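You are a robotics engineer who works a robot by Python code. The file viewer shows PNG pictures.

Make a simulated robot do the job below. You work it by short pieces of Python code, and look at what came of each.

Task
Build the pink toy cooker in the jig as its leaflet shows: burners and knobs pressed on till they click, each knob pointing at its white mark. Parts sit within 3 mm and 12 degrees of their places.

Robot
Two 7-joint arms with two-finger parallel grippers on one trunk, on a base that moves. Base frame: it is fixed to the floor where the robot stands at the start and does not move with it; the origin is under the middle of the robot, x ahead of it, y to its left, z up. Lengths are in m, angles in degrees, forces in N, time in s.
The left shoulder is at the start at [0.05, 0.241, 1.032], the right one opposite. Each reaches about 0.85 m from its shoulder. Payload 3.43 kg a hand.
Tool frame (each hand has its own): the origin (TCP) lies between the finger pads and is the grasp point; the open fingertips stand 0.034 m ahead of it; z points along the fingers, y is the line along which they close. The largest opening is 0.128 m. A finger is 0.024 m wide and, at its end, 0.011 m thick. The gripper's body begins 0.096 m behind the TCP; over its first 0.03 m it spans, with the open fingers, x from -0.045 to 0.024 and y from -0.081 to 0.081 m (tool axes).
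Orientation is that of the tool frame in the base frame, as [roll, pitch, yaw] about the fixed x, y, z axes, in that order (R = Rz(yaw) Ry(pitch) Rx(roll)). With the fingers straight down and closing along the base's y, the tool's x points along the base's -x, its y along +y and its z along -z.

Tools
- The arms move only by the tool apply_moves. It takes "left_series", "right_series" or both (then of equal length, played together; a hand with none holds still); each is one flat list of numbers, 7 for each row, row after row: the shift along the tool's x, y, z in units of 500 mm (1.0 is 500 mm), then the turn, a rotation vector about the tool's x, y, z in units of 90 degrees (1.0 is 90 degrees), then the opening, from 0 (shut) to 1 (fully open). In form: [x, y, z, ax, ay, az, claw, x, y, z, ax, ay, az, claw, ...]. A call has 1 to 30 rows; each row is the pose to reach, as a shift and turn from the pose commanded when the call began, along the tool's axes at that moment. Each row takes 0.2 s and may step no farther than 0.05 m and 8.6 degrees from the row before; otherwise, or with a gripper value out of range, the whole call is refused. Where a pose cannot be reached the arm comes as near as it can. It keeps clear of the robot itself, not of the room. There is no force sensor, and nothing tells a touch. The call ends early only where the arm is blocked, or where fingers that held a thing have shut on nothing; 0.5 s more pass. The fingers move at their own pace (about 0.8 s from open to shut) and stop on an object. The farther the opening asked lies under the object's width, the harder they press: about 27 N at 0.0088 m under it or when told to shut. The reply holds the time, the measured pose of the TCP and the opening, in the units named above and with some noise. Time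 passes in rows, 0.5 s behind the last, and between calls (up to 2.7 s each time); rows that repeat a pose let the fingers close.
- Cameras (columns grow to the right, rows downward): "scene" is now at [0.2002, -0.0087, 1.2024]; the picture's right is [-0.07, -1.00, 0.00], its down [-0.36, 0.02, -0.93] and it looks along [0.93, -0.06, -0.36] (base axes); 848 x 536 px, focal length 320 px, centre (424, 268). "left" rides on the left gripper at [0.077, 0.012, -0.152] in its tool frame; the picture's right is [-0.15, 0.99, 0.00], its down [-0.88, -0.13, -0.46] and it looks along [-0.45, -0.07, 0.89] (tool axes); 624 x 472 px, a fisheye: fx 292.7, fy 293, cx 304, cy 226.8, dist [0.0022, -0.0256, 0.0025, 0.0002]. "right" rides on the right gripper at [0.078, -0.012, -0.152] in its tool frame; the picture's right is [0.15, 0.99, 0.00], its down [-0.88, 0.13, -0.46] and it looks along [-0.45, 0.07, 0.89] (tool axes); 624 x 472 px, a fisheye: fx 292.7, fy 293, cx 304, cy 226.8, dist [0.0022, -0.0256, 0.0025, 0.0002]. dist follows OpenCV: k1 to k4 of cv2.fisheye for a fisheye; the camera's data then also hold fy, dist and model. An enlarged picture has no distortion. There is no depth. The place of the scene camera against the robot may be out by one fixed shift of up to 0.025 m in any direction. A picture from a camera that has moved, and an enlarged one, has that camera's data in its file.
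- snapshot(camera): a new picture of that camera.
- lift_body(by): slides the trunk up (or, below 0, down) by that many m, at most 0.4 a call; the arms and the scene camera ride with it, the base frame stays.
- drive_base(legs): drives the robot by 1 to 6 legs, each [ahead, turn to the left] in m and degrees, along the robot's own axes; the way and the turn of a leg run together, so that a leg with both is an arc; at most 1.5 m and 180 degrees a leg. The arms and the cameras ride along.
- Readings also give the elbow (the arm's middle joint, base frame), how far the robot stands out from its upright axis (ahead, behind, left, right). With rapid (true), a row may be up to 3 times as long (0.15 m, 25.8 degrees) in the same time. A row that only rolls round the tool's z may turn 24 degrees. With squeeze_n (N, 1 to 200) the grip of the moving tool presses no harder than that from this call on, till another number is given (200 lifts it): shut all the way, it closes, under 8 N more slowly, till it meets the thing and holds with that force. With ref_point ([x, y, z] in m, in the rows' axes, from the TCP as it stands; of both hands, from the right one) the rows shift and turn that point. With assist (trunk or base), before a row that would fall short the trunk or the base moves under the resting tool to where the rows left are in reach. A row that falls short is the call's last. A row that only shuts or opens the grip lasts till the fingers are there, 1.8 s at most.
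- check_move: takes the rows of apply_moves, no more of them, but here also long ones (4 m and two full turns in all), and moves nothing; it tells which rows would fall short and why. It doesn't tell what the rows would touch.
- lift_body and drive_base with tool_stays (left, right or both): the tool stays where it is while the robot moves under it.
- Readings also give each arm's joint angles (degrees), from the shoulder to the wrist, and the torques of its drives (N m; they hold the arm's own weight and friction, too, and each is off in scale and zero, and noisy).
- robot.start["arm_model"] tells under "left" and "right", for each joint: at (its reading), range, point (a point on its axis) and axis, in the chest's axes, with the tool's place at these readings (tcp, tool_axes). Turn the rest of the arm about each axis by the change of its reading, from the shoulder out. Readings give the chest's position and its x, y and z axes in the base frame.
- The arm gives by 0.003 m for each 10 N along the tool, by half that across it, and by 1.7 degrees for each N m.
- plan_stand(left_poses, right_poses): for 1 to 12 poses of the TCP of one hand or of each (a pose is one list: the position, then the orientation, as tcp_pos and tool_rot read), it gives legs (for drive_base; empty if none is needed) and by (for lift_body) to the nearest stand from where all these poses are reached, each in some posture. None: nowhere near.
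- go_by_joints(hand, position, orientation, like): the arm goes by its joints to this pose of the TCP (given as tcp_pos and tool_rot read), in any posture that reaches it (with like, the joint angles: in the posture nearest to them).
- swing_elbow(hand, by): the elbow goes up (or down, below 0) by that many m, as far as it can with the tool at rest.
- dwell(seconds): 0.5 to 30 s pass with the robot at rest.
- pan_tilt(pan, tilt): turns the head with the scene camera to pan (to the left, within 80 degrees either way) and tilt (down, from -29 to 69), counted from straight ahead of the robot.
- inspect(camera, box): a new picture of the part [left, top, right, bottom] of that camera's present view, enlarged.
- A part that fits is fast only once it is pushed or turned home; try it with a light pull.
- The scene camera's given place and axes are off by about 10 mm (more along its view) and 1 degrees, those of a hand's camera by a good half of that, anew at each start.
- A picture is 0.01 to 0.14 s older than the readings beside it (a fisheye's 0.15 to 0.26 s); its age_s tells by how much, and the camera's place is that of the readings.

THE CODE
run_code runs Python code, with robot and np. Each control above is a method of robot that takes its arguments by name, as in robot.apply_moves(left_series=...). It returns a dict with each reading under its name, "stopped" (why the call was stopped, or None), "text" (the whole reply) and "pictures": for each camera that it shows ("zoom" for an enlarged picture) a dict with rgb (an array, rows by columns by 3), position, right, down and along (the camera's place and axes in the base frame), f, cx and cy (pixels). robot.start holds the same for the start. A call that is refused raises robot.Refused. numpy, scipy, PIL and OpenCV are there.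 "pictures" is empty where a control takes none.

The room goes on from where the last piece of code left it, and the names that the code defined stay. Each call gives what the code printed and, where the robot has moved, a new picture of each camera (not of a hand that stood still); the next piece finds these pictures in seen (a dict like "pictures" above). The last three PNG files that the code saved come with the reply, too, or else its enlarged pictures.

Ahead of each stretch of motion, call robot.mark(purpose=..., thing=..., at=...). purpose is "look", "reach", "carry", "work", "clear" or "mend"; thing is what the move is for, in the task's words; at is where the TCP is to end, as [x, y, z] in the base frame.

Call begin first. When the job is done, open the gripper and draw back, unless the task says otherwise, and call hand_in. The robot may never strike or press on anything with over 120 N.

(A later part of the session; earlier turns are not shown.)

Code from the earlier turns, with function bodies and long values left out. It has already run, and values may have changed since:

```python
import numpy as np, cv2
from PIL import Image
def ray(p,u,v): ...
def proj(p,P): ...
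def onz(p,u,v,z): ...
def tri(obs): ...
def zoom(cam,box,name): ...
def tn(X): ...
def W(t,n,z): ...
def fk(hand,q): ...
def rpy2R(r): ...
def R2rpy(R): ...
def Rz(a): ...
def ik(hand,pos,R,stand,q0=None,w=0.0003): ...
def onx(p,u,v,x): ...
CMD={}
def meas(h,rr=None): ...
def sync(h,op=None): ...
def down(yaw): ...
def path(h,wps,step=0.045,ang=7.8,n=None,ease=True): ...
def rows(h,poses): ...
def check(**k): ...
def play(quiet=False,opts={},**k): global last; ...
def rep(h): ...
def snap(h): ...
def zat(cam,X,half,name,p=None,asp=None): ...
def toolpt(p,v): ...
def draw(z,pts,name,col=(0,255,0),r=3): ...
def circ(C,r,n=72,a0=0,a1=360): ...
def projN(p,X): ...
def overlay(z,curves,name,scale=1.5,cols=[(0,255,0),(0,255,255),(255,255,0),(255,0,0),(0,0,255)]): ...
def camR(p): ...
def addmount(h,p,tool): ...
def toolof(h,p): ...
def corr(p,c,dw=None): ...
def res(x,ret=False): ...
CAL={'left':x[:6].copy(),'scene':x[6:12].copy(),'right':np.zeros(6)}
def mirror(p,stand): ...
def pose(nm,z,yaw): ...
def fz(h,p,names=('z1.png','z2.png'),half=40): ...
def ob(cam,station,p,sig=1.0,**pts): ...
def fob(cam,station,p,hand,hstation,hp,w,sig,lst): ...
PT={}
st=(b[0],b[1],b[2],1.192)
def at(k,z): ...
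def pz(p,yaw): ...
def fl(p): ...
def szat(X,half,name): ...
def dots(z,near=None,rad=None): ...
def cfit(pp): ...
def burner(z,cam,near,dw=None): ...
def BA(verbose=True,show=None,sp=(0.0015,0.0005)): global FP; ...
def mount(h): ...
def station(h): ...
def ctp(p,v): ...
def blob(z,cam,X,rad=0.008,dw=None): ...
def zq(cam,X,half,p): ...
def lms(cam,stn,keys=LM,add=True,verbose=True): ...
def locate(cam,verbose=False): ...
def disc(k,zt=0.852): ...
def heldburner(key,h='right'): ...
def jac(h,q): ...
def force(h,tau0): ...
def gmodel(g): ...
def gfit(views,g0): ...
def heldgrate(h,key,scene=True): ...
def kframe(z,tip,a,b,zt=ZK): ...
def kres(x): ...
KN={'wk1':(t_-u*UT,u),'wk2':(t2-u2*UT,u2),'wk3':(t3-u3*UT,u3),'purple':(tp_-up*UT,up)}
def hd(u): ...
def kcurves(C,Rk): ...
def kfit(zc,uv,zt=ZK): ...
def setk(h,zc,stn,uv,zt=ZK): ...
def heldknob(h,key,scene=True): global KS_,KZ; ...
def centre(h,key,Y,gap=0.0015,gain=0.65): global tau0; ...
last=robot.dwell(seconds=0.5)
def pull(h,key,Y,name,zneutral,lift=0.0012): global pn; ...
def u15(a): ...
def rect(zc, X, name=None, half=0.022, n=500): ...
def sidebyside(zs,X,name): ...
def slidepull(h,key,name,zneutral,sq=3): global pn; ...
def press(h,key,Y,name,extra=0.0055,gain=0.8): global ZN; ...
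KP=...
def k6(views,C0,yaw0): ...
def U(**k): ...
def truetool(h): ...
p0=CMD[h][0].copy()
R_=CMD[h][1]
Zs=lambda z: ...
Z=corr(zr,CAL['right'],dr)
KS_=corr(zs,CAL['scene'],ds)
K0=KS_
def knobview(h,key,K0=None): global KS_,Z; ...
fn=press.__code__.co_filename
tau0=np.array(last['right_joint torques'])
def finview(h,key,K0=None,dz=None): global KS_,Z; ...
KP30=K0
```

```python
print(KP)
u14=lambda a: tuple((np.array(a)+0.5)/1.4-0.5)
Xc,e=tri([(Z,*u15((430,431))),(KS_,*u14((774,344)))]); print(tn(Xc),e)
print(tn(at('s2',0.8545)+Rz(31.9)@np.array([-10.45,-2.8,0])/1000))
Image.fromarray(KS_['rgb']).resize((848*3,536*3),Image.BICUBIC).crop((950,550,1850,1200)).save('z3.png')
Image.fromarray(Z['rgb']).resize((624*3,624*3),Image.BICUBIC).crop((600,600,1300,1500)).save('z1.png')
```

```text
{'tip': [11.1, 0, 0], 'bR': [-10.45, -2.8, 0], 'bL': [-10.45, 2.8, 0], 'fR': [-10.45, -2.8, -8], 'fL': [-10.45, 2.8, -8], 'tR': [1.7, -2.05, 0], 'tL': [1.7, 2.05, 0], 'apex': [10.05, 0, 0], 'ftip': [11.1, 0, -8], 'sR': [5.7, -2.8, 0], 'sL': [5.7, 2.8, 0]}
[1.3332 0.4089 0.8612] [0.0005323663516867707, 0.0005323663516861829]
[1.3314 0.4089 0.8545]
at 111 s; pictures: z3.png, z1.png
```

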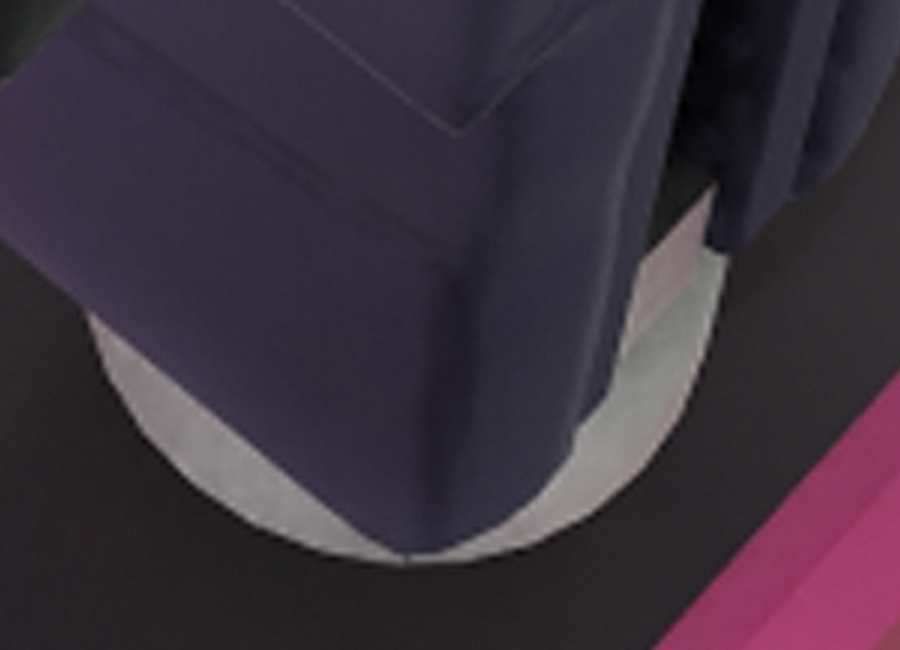

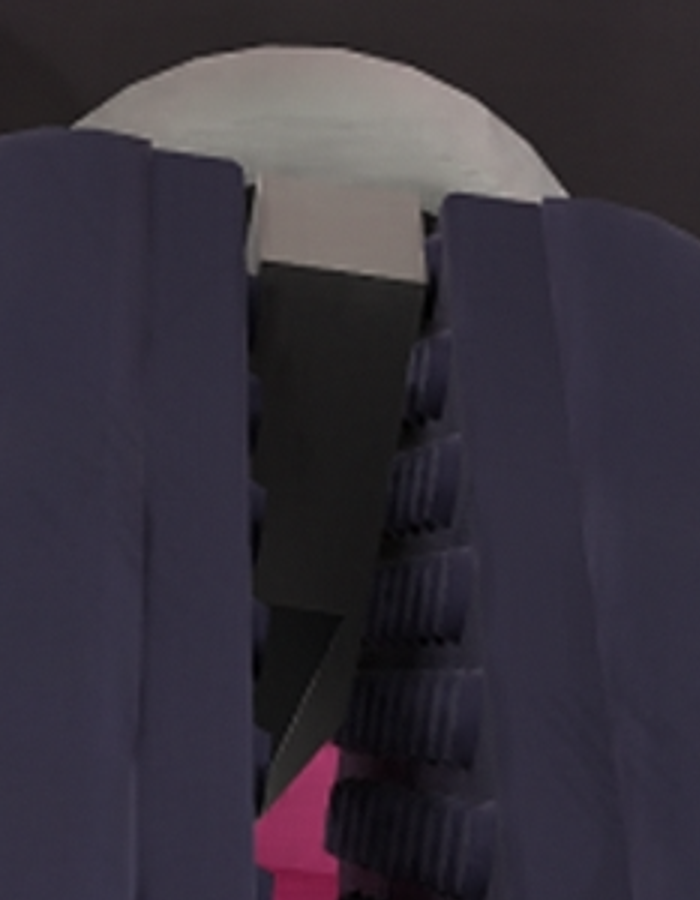

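```python
print([tn(onz(KS_,*u14((774,344)),z_)) for z_ in (0.861,0.862,0.863)])
p0=p0+W(-0.0012,0.0001,0)
robot.mark(purpose="mend",thing="second knob, over its shaft again",at=fl(Zs(0.8888)))
play(right=[(Zs(0.8895),R_,0.0),(Zs(0.889),R_,0.0),(Zs(0.8888),R_,0.0)]); force('right',tau0)
tau0=np.array(last['right_joint torques'])
finview('right','s2',dz=0.0075)
```

```text
[array([1.3331, 0.4084, 0.861 ]), array([1.3326, 0.4082, 0.862 ]), array([1.3322, 0.408 , 0.863 ])]
right t=112.4 tn [1.3279 0.4192 0.889 ] rot [179.9, -0.1, -148.3] err mm [ 0.2 -0.5  0.2] w 0.0053 q [99.4, 57.7, -117.1, 138.7, -101.2, 73.7, -110.7] elb [1.592 0.299 1.21 ] chest [0.7125, -0.8027, 1.1931]
  dtau [-0.32  0.63 -0.13 -0.04 -0.01 -0.09 -0.06] force by hand (t,n,z) [-0.3  0.2 -1. ]
  locate right ['mc1', 'mc3', 'cLf', 'cLb', 'cRf', 'cRb'] [-0.5  1.1  0.8  1.5  2.3 -0.9] [1.3 1.2 0.6 1.  0.1 0.9]
  tool [1.3288 0.4183 0.888 ] -> [1.3275 0.4205 0.887 ] tips [1.3274 0.4204 0.853 ] [ 179.87   -0.14 -148.25]
  locate scene ['mc1', 'cLf', 'cLb'] [-0.1  0.2  0.5  0.   0.1 -0.2] [0.3 0.  0.3]
at 112 s; pictures: scene, z1.png, z3.png
```

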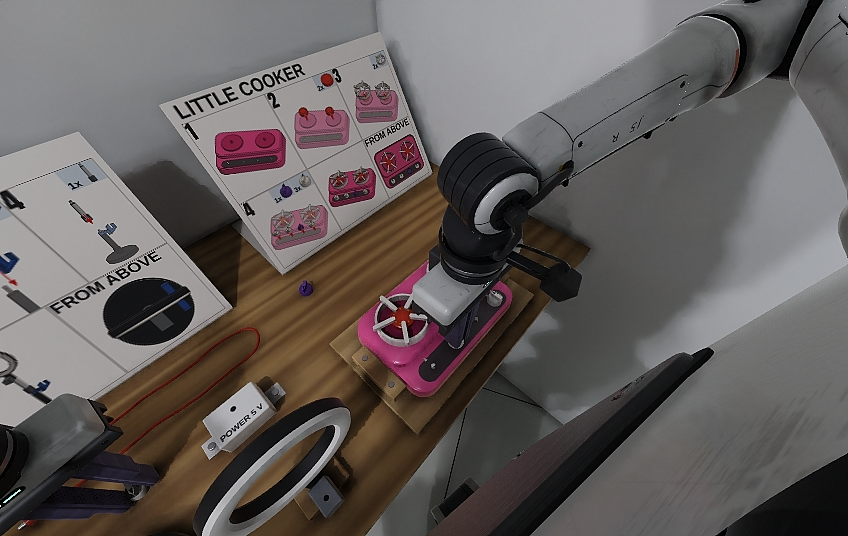

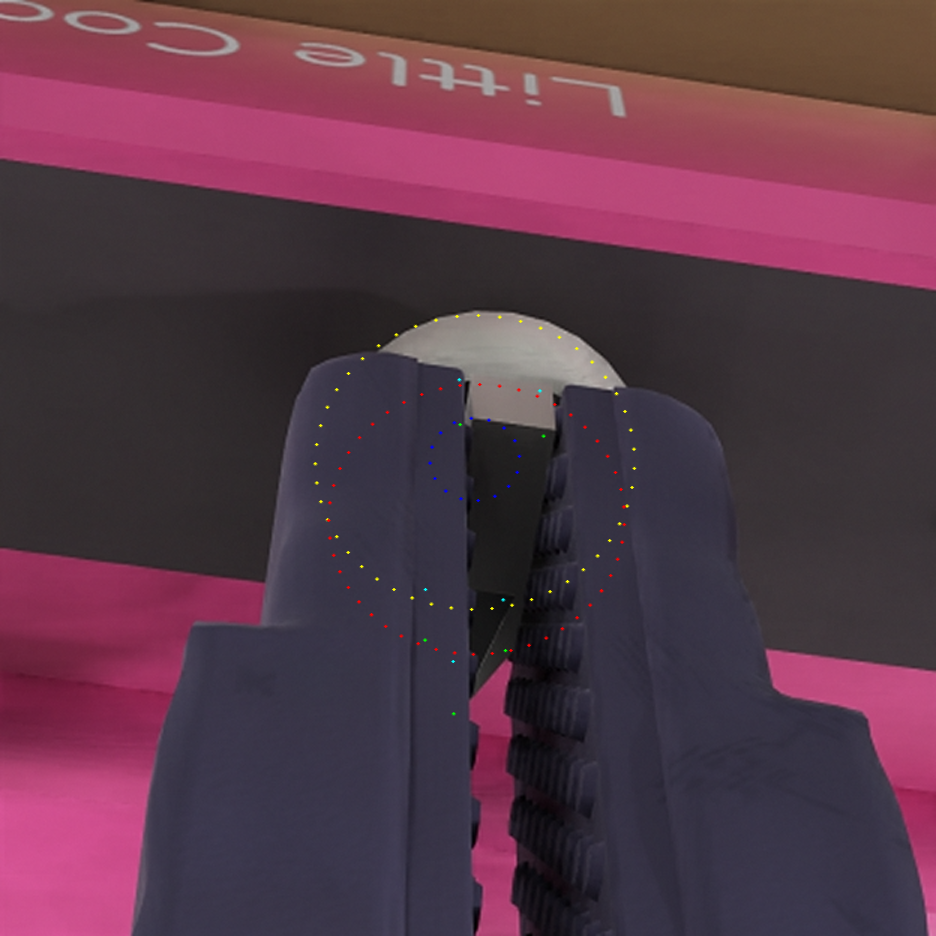

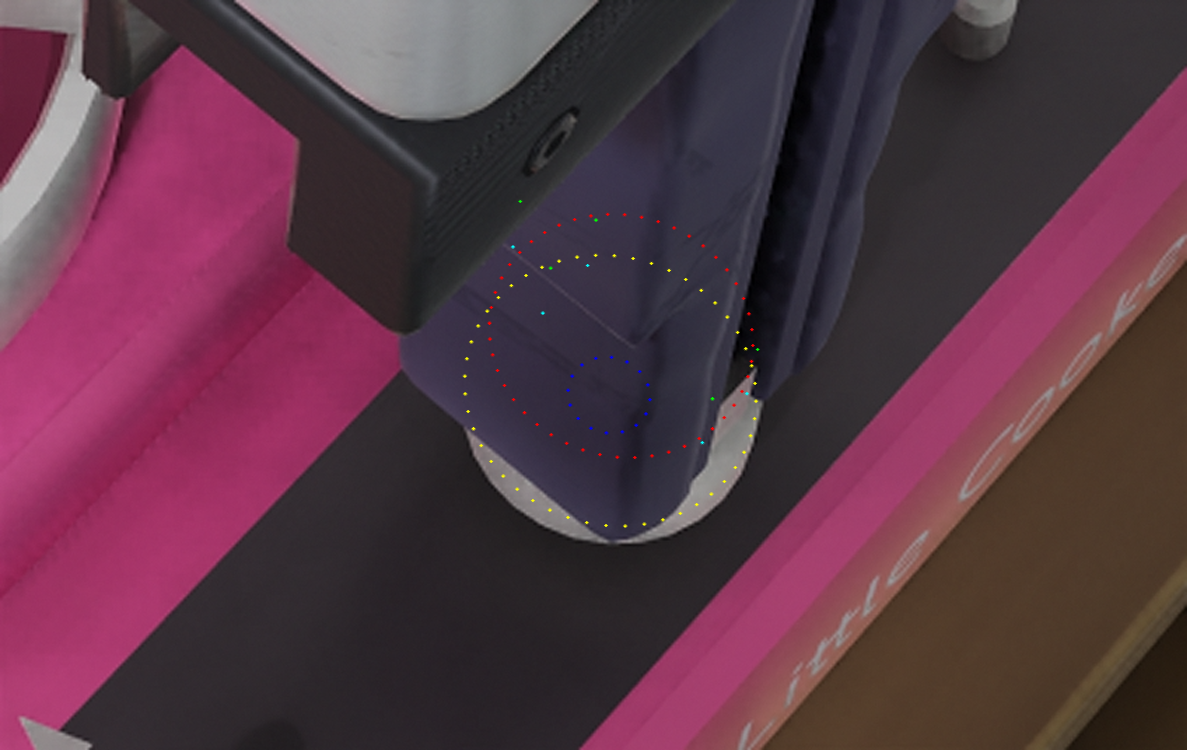

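```python
Xc,e=tri([(Z,*u15((472,418))),(KS_,*u14((755,368)))]); print(tn(Xc),e)
p0=p0+W(0.0005,0.0001,0)
robot.mark(purpose="work",thing="white knob, pressed on the second shaft",at=fl(Zs(0.8803)))
play(right=[(Zs(z),R_,0.0) for z in (0.8865,0.884,0.882,0.8815)]); force('right',tau0)
finview('right','s2',KP30,dz=0)
```

```text
[1.3305 0.4085 0.8612] [0.00024333085160792135, 0.000243330851607894]
right t=113.5 tn [1.3287 0.4174 0.8837] rot [179.9, -0.1, -148.3] err mm [ 0.5 -2.3  2.2] w 0.0054 q [98.4, 57.6, -117.5, 138.3, -102.3, 73.1, -110.7] elb [1.59  0.298 1.211] chest [0.7123, -0.8026, 1.1932]
  dtau [-0.53 -0.81 -0.39  0.   -0.05  0.14  0.06] force by hand (t,n,z) [ 0.4 -0.1 -1.4]
  locate right ['mc1', 'mc3', 'cLf', 'cLb', 'cRf', 'cRb'] [-3.5  0.3  1.4  0.9  0.5 -1.2] [0.8 1.4 0.8 0.8 0.2 0.8]
  tool [1.3279 0.4196 0.8821] -> [1.3282 0.4203 0.8807] tips [1.3281 0.4201 0.8467] [ 179.79   -0.22 -148.2 ]
  locate scene ['mc1', 'cLf', 'cLb'] [-0.1  0.1  0.5  0.1  0.1 -0.3] [0.5 0.2 0.3]
at 114 s; pictures: scene, right, z1.png, z3.png, z2.png
```

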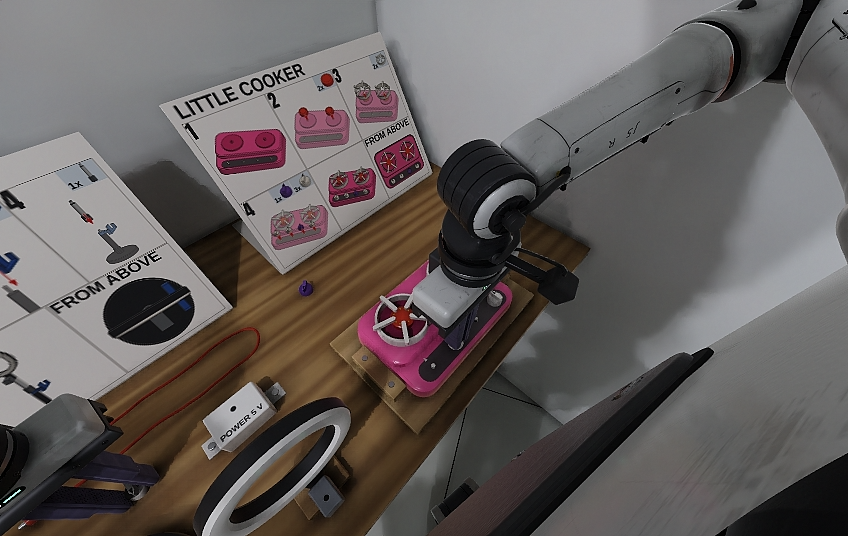

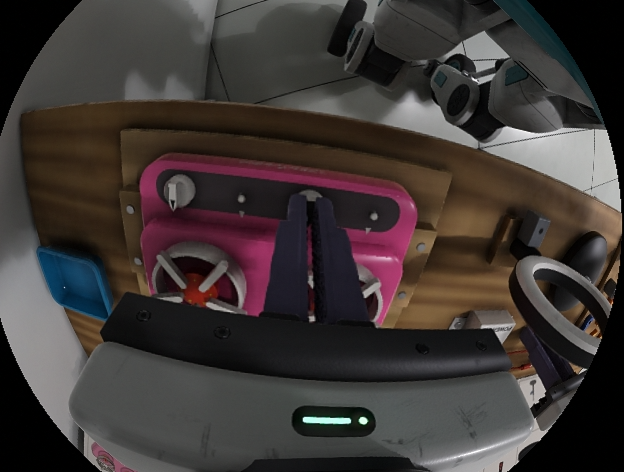

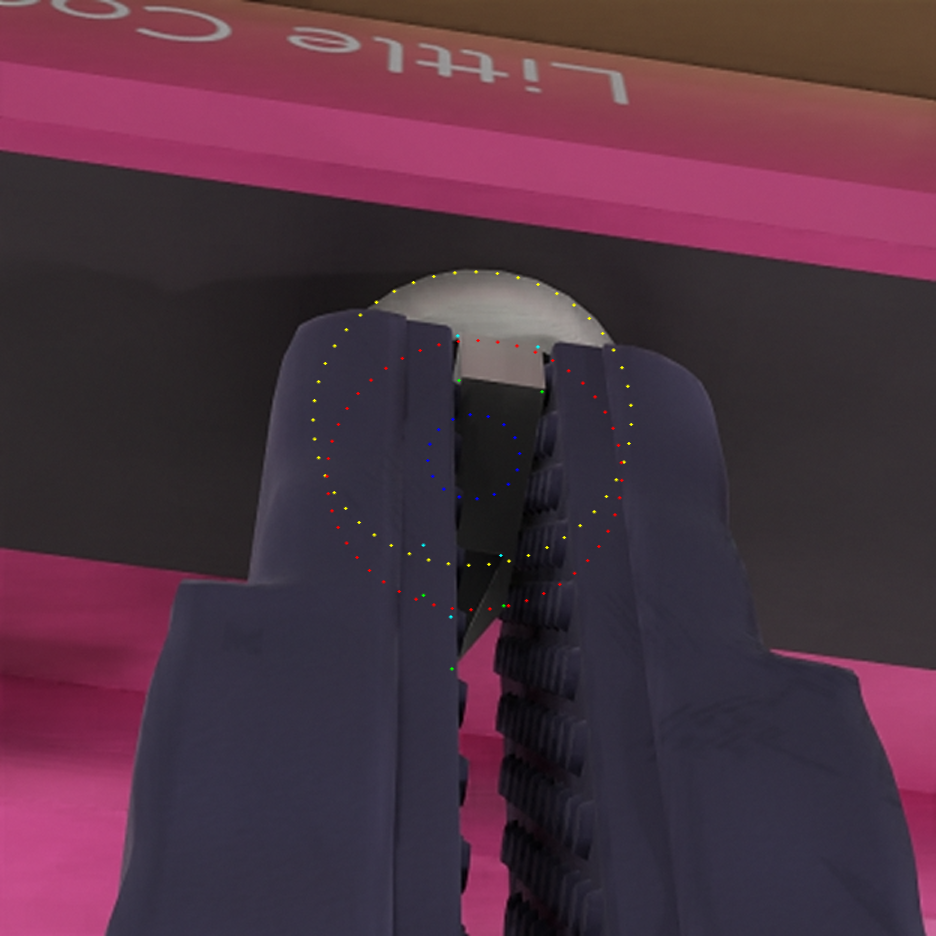

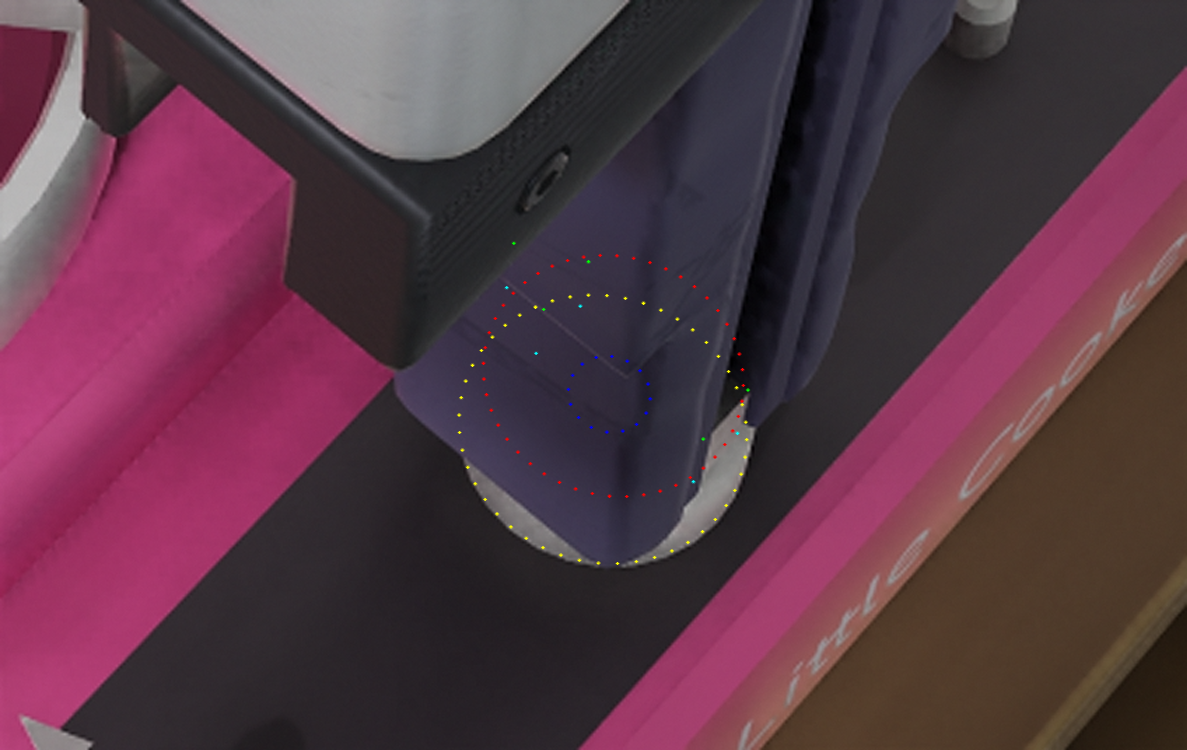

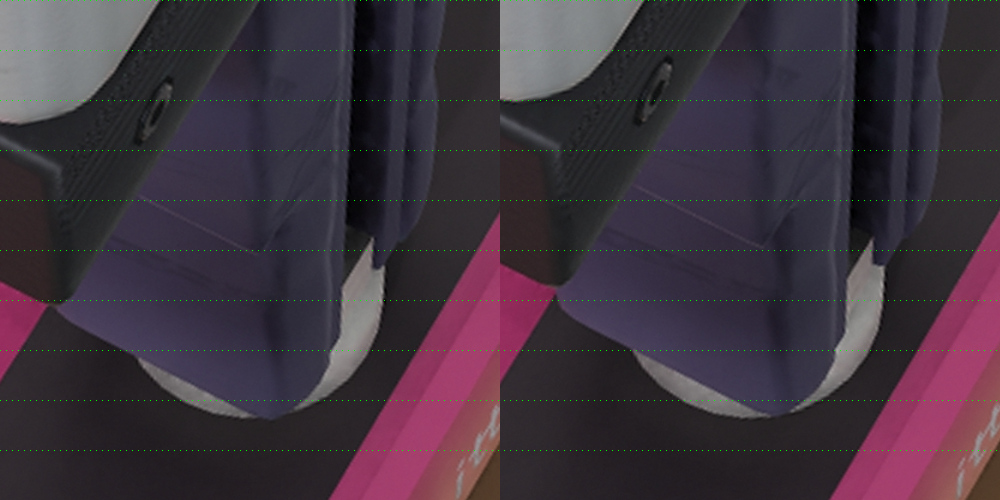

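```python
KL=KS_
play(right=[(Zs(z),R_,0.0) for z in (0.877,0.872,0.868,0.8648)]); force('right',tau0)
finview('right','s2',KL,dz=0)
```

```text
right t=114.5 tn [1.3273 0.4185 0.8812] rot [-179.5, 0.2, -148.2] err mm [-0.9 -1.2 16.4] w 0.0054 q [97.8, 57.2, -117.4, 138.2, -103.3, 73.3, -110.2] elb [1.59  0.301 1.21 ] chest [0.7105, -0.8033, 1.1922]
  dtau [-9.33 -2.23 -7.66 -2.38 -0.37 -2.09  0.04] force by hand (t,n,z) [ -7.5   4.7 -44.7]
  locate right ['mc1', 'mc3', 'cLf', 'cLb', 'cRf', 'cRb'] [-0.2  3.2  0.3  1.2  0.2 -1.9] [1.4 1.6 0.7 0.5 0.2 1.2]
  tool [1.3277 0.4195 0.8816] -> [1.3279 0.4202 0.8796] tips [1.328  0.4203 0.8456] [-179.78    0.12 -148.18]
  locate scene ['mc1', 'cLf', 'cLb'] [-0.3  0.2  0.8  0.1  0.  -0.3] [0.6 0.2 0.3]
at 115 s; pictures: scene, z1.png, z3.png, z2.png
```

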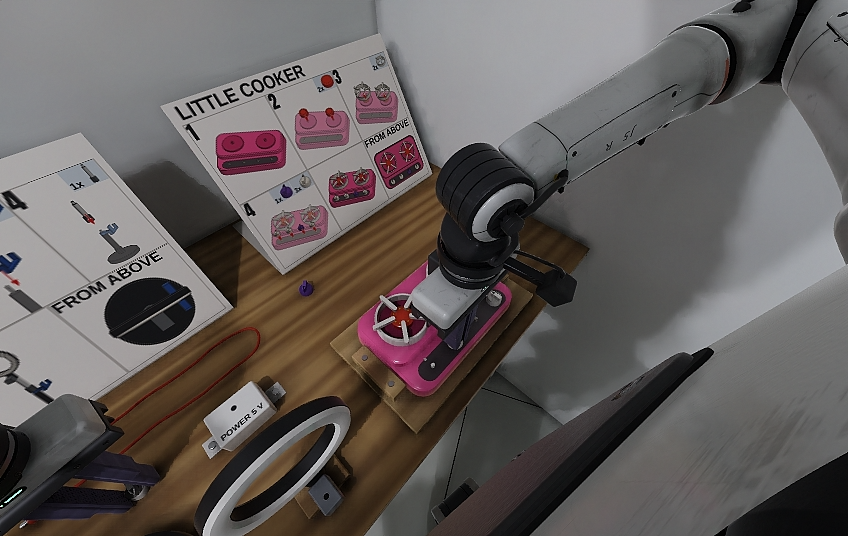

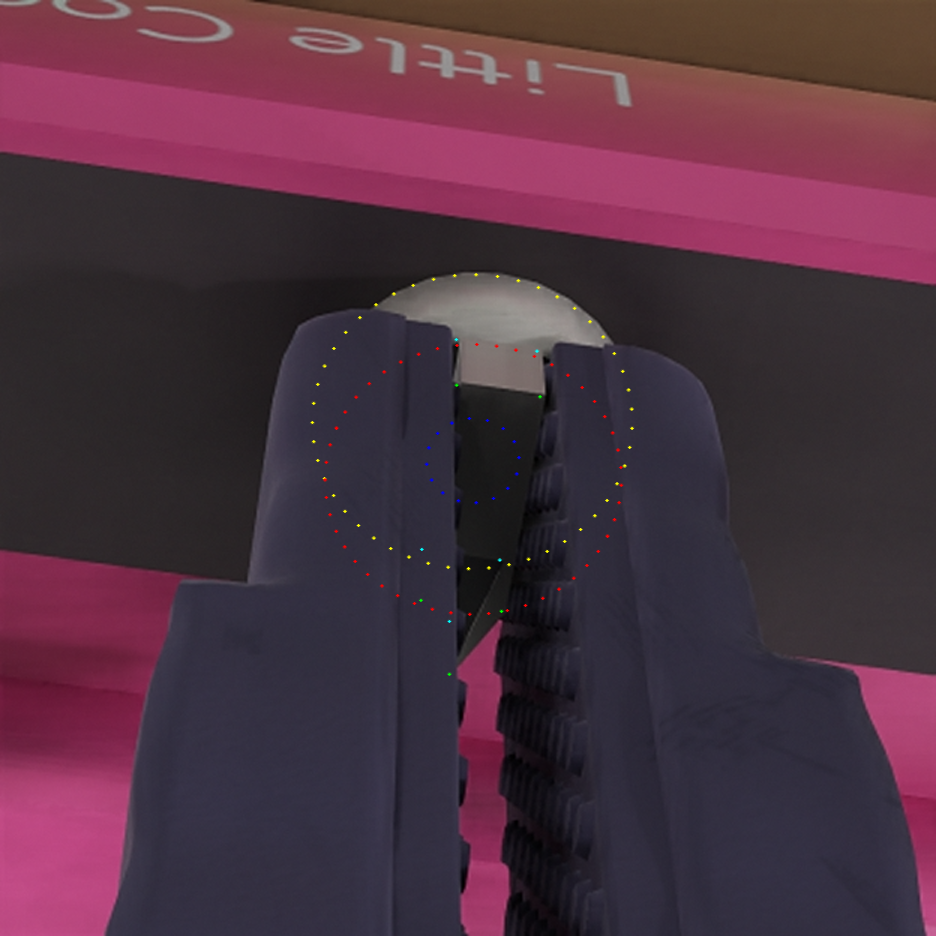

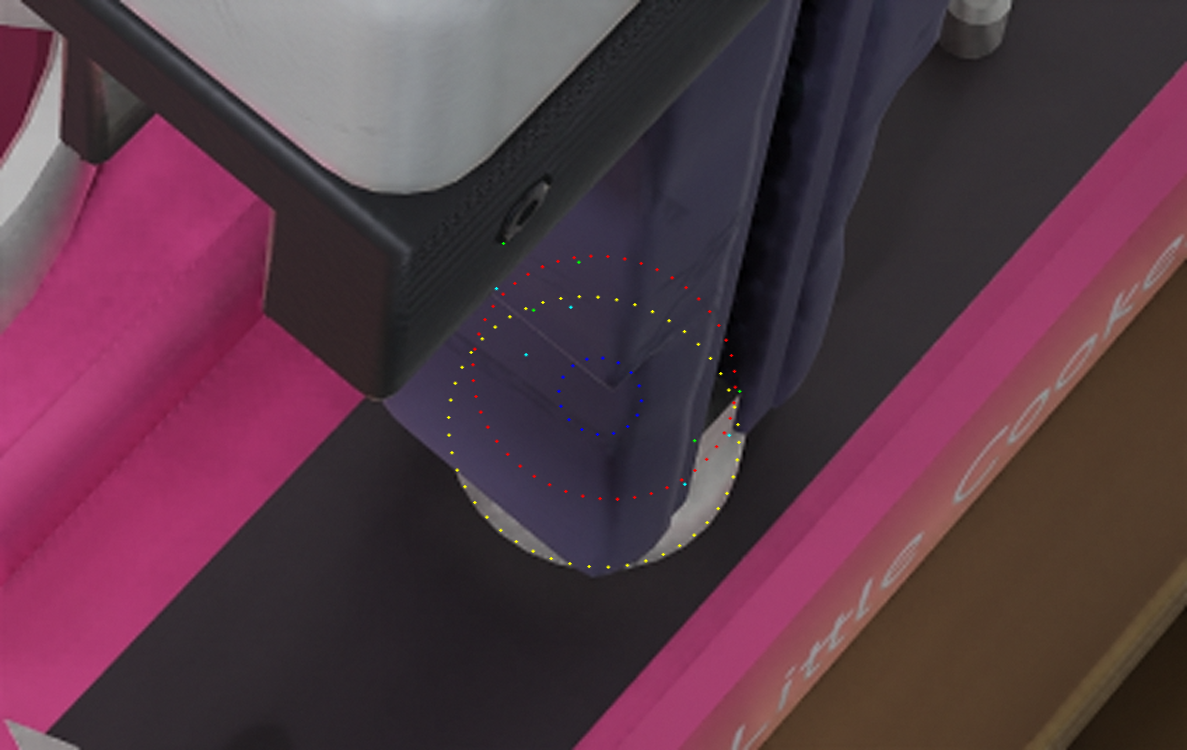

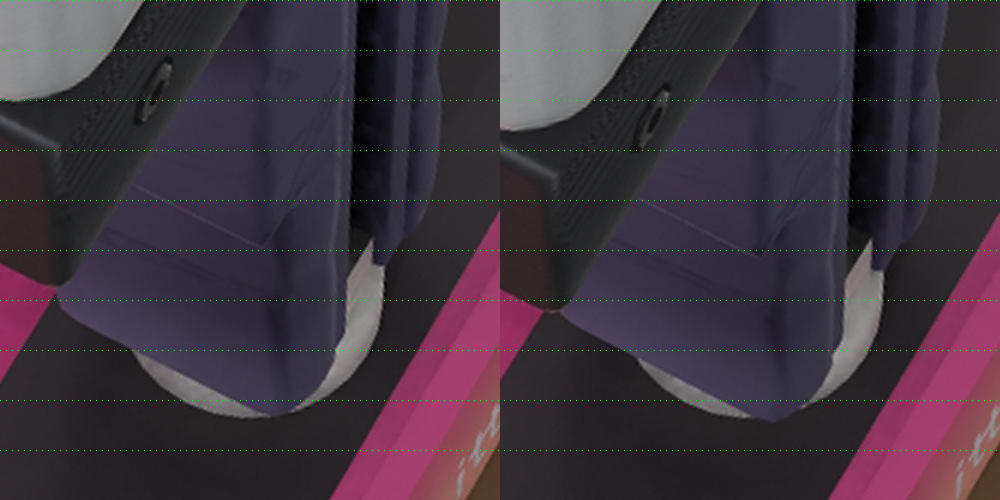

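```python
robot.mark(purpose="work",thing="second knob, light pull to test the click",at=fl(Zs(0.886)))
play(right=[(Zs(z),R_,0.0) for z in (0.869,0.873,0.877,0.8795,0.8812,0.883,0.8848,0.8858,0.886)],opts=dict(squeeze_n=1)); force('right',tau0)
finview('right','s2',KL,dz=0)
```

```text
right t=116.6 tn [1.3286 0.4189 0.8855] rot [179.8, 0.0, -148.4] err mm [ 0.4 -0.9 -0.5] w 0.0054 q [101.0, 57.6, -118.6, 138.7, -100.7, 72.7, -110.8] elb [1.589 0.3   1.215] chest [0.7131, -0.8033, 1.1884]
  dtau [ 1.2   0.3   0.18 -0.26 -0.04  0.8   0.03] force by hand (t,n,z) [ 3.3 -1.   4.2]
  locate right ['mc1', 'mc3', 'cLf', 'cLb', 'cRf', 'cRb'] [-1.9  0.8  1.5  1.1  0.7 -1.7] [1.1 1.3 0.8 0.9 0.2 0.8]
  tool [1.3283 0.4201 0.8849] -> [1.3283 0.4211 0.8831] tips [1.3282 0.421  0.8491] [ 179.76   -0.14 -148.24]
  locate scene ['mc1', 'cLf', 'cLb'] [-0.2  0.2  0.5  0.1  0.  -0.2] [0.3 0.1 0.3]
at 117 s; pictures: scene, right, z1.png, z3.png, z2.png
```

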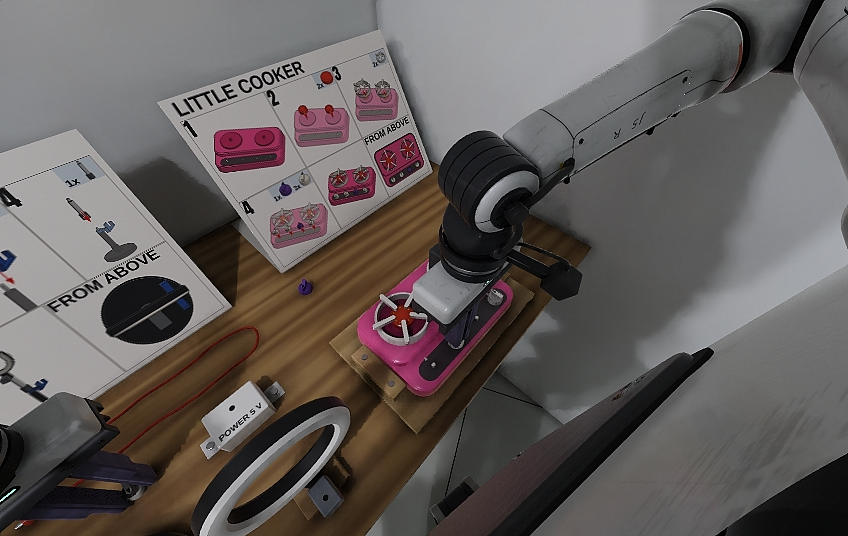

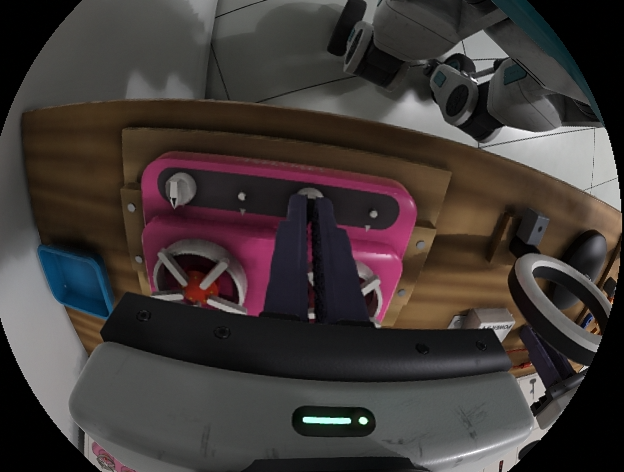

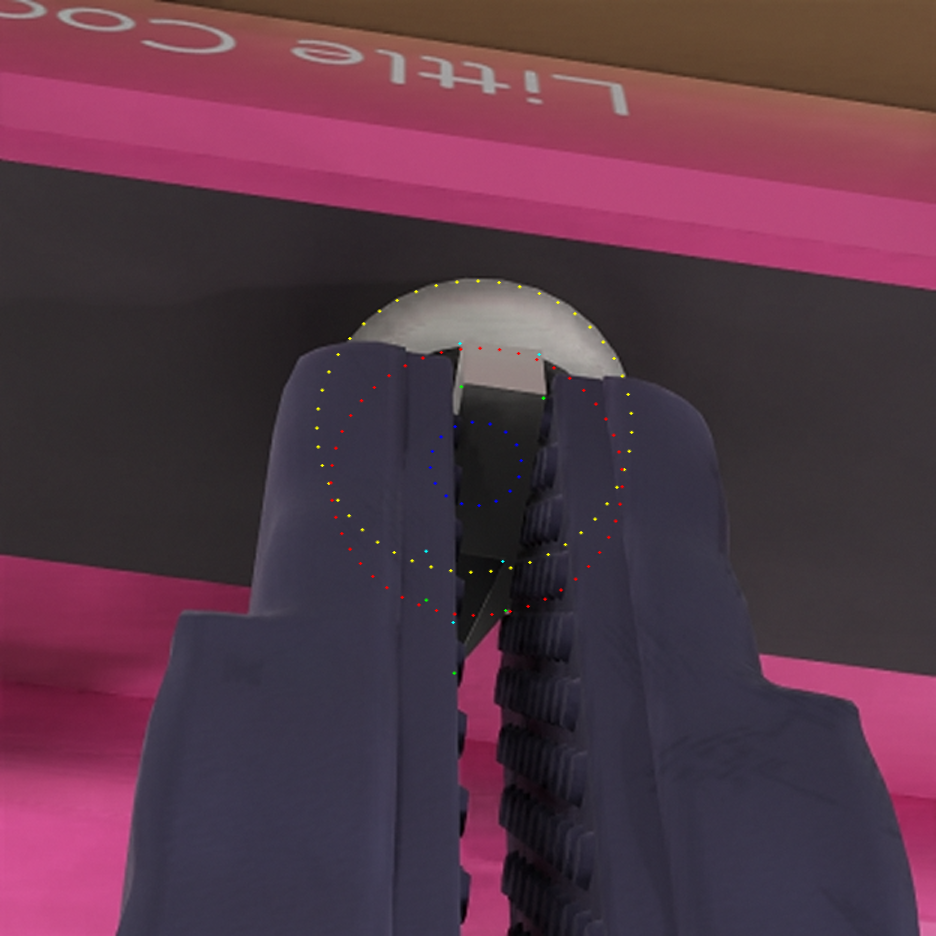

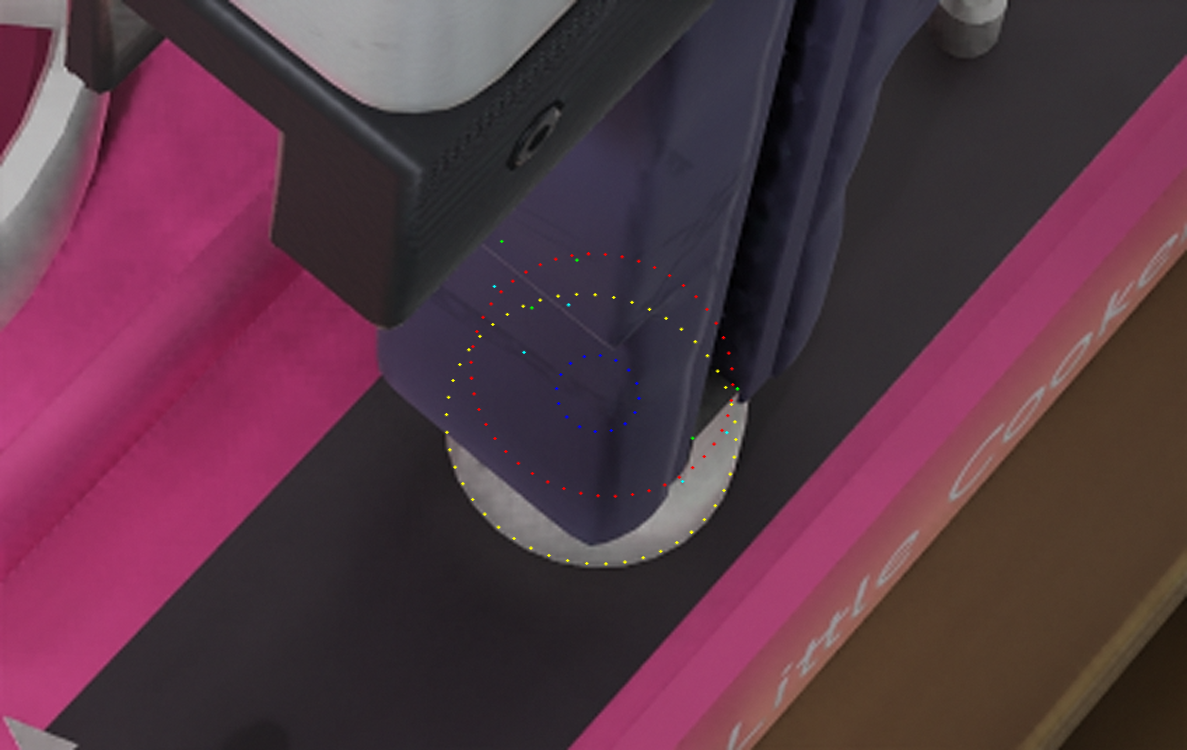

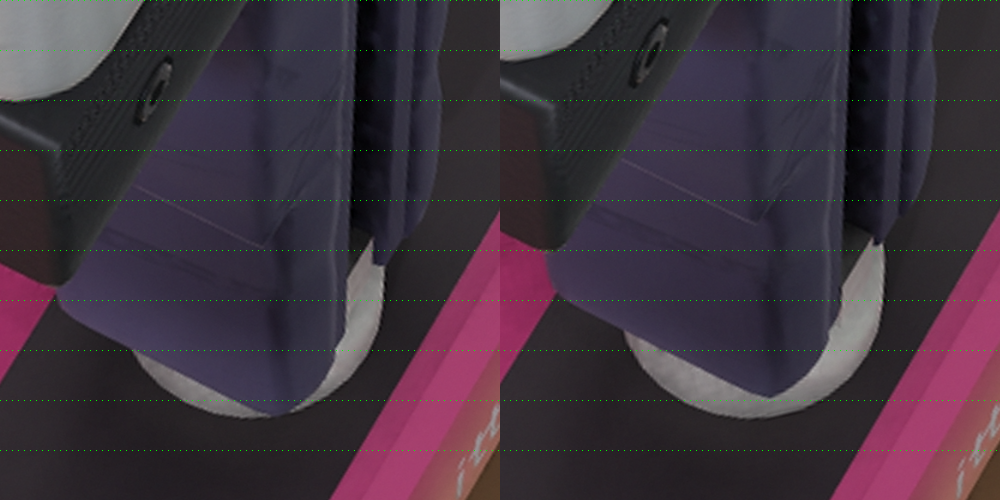

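```python
print(last['left_tcp_pos'],last['left_gripper_width'])
st=list(st); st[3]=last['chest position'][2]; print(st)
Rp=down(169.3); tgp=KN['purple'][0]*[1,1,0]+[0,0,0.846]
pc0=CMD['right'][0].copy()
robot.mark(purpose="clear",thing="second knob",at=fl(pc0+[0,0,0.03]))
play(right=[(pc0,R_,0.022)],opts=dict(squeeze_n=8)); assert last['right_gripper_width']>0.015
pl=path('right',[(pc0+W(-0.002,0.006,0.028),down(209),0.028),(W(1.298,0.51,0.924),down(192),0.03),(W(1.262,0.615,0.918),down(176),0.03),(tgp+W(0.002,-0.006,0.035),Rp,0.03),(tgp+[0,0,0.003],Rp,0.03)],step=0.04)+[(tgp,Rp,0.03),(tgp,Rp,0.0)]
print([tn(p_[0]).round(3) for p_ in pl]); c_=check(right=pl); print(c_)
q=np.array(last['right_joint angles'])
for p_ in pl[::2]+[(at('s3',0.92),down(100),0),(at('s3',0.88),down(31.9),0)]:
    q,e1,e2,pts=ik('right',p_[0],p_[1],st,q); print(q.round(0),round(e1,4),tn(pts[3]).round(3))
```

```text
[0.9931, -0.4754, 0.837] 0.0215
[0.7137, -0.8005, 19.4, 1.1884]
right t=117.4 tn [1.33   0.4181 0.888 ] rot [179.8, 0.0, -148.4] err mm [ 1.8 -1.6  2. ] w 0.0214 q [101.2, 57.9, -118.6, 138.9, -100.6, 72.9, -111.0] elb [1.591 0.296 1.214] chest [0.713, -0.8036, 1.1884]
[array([1.327, 0.423, 0.909]), array([1.321, 0.441, 0.919]), array([1.309, 0.477, 0.923]), array([1.297, 0.513, 0.924]), array([1.286, 0.545, 0.923]), array([1.275, 0.578, 0.921]), array([1.264, 0.609, 0.919]), array([1.254, 0.642, 0.911]), array([1.245, 0.672, 0.893]), array([1.24 , 0.685, 0.867]), array([1.24 , 0.687, 0.849]), array([1.24 , 0.687, 0.846]), array([1.24 , 0.687, 0.846])]
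every row is in reach
[ 104.   58. -116.  139.  -96.   75. -110.] 0.0 [1.588 0.297 1.224]
[ 104.   49. -112.  129.  -90.   75. -100.] 0.0 [1.565 0.339 1.235]
[ 102.   38. -110.  113.  -86.   75.  -94.] 0.0 [1.529 0.386 1.236]
[  99.   28. -108.   97.  -83.   75.  -91.] 0.0 [1.489 0.424 1.229]
[  94.   17. -108.   77.  -82.   75.  -93.] 0.0 [1.44  0.457 1.205]
[  89.   13. -109.   70.  -84.   71.  -94.] 0.0 [1.42  0.466 1.178]
[  89.   13. -110.   70.  -84.   71.  -94.] 0.0 [1.42  0.466 1.177]
[  99.   71. -108.  138.  -95.   82.  -13.] 0.0 [1.609 0.232 1.202]
[  92.   70. -109.  137. -103.   78.   56.] 0.0 [1.608 0.238 1.185]
at 117 s; pictures: scene, right
```

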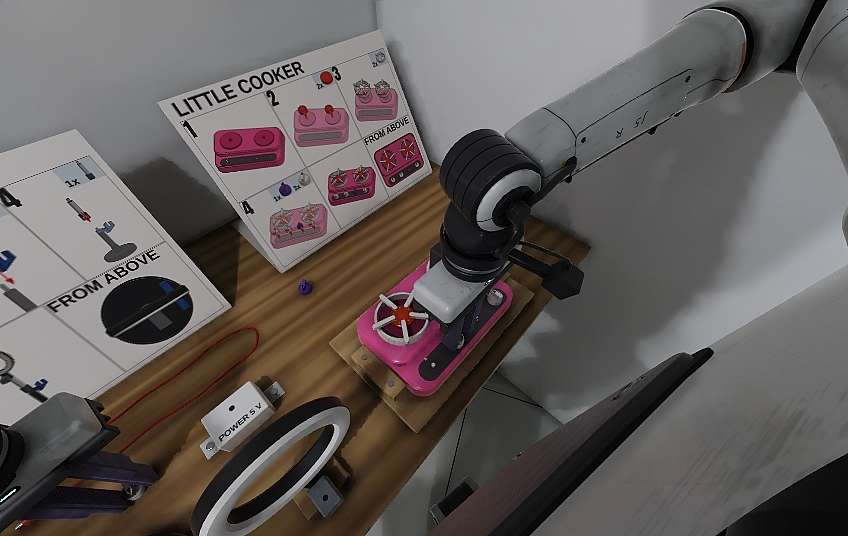

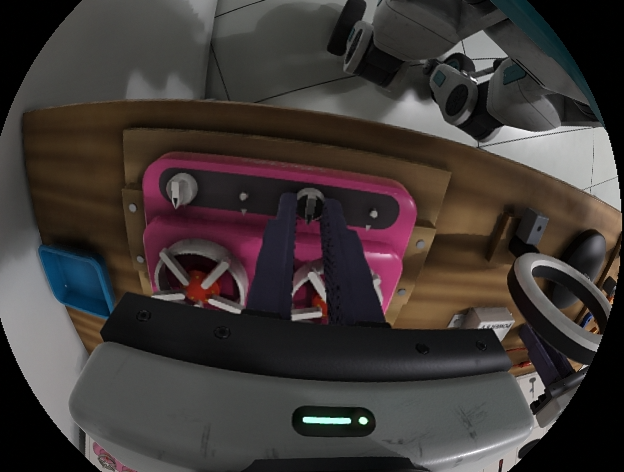

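```python
robot.mark(purpose="reach",thing="purple knob",at=fl(tgp))
play(right=pl[:-1])
PU=station('right'); dr=locate('right'); pcu=corr(PU,CAL['right'])
zr=zat('right',ctp(PU,[0,0,0.034]),45,'z1.png',pcu); PUz=corr(zr,CAL['right'])
tp,tR=PU['ctool']
ft=[np.array([tp+tR@np.array([x,s*0.015,0.034]) for x in np.linspace(-0.012,0.012,9)]) for s in (-1,1)]
overlay(PUz,kcurves(KN['purple'][0],Rz(169.3))+ft,'z1.png',1.5)
ds=locate('scene'); zs=corr(szat(KN['purple'][0],32,'z3.png'),CAL['scene'],ds); overlay(zs,kcurves(KN['purple'][0],Rz(169.3))+ft,'z3.png',1.4)
z=corr(szat(at('s3',0.846)-W(0.025,0,0),70,'z2.png'),CAL['scene'],ds); overlay(z,kcurves(at('s2',0.8545),Rz(31.9))+[circ(PT['s3'],0.0033,16)]+kcurves(at('s4',0.8545),Rz(31.9)),'z2.png',1.6)
```

```text
right t=120.1 tn [1.2401 0.6872 0.8461] rot [179.9, -0.3, 169.3] err mm [0.4 0.  0.1] w 0.0286 q [87.9, 13.1, -108.1, 68.9, -84.8, 71.9, -94.4] elb [1.422 0.465 1.173] chest [0.7117, -0.8031, 1.1912]
  cam-tool [1.2401 0.6873 0.8449] err [ 0.3  0.2 -1.1] [179.99  -0.3  169.22]
  locate right ['mc3'] [-1.6  0.   0.3  0.2 -0.8  1.6] [0.3]
  locate scene ['mc1', 'mc3', 'cRf', 'cRb'] [ 0.3  0.5 -0.1  0.2 -0.2 -0.4] [0.1 0.3 0.3 0.3]
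at 120 s; pictures: scene, right, z1.png, z3.png, z2.png
```

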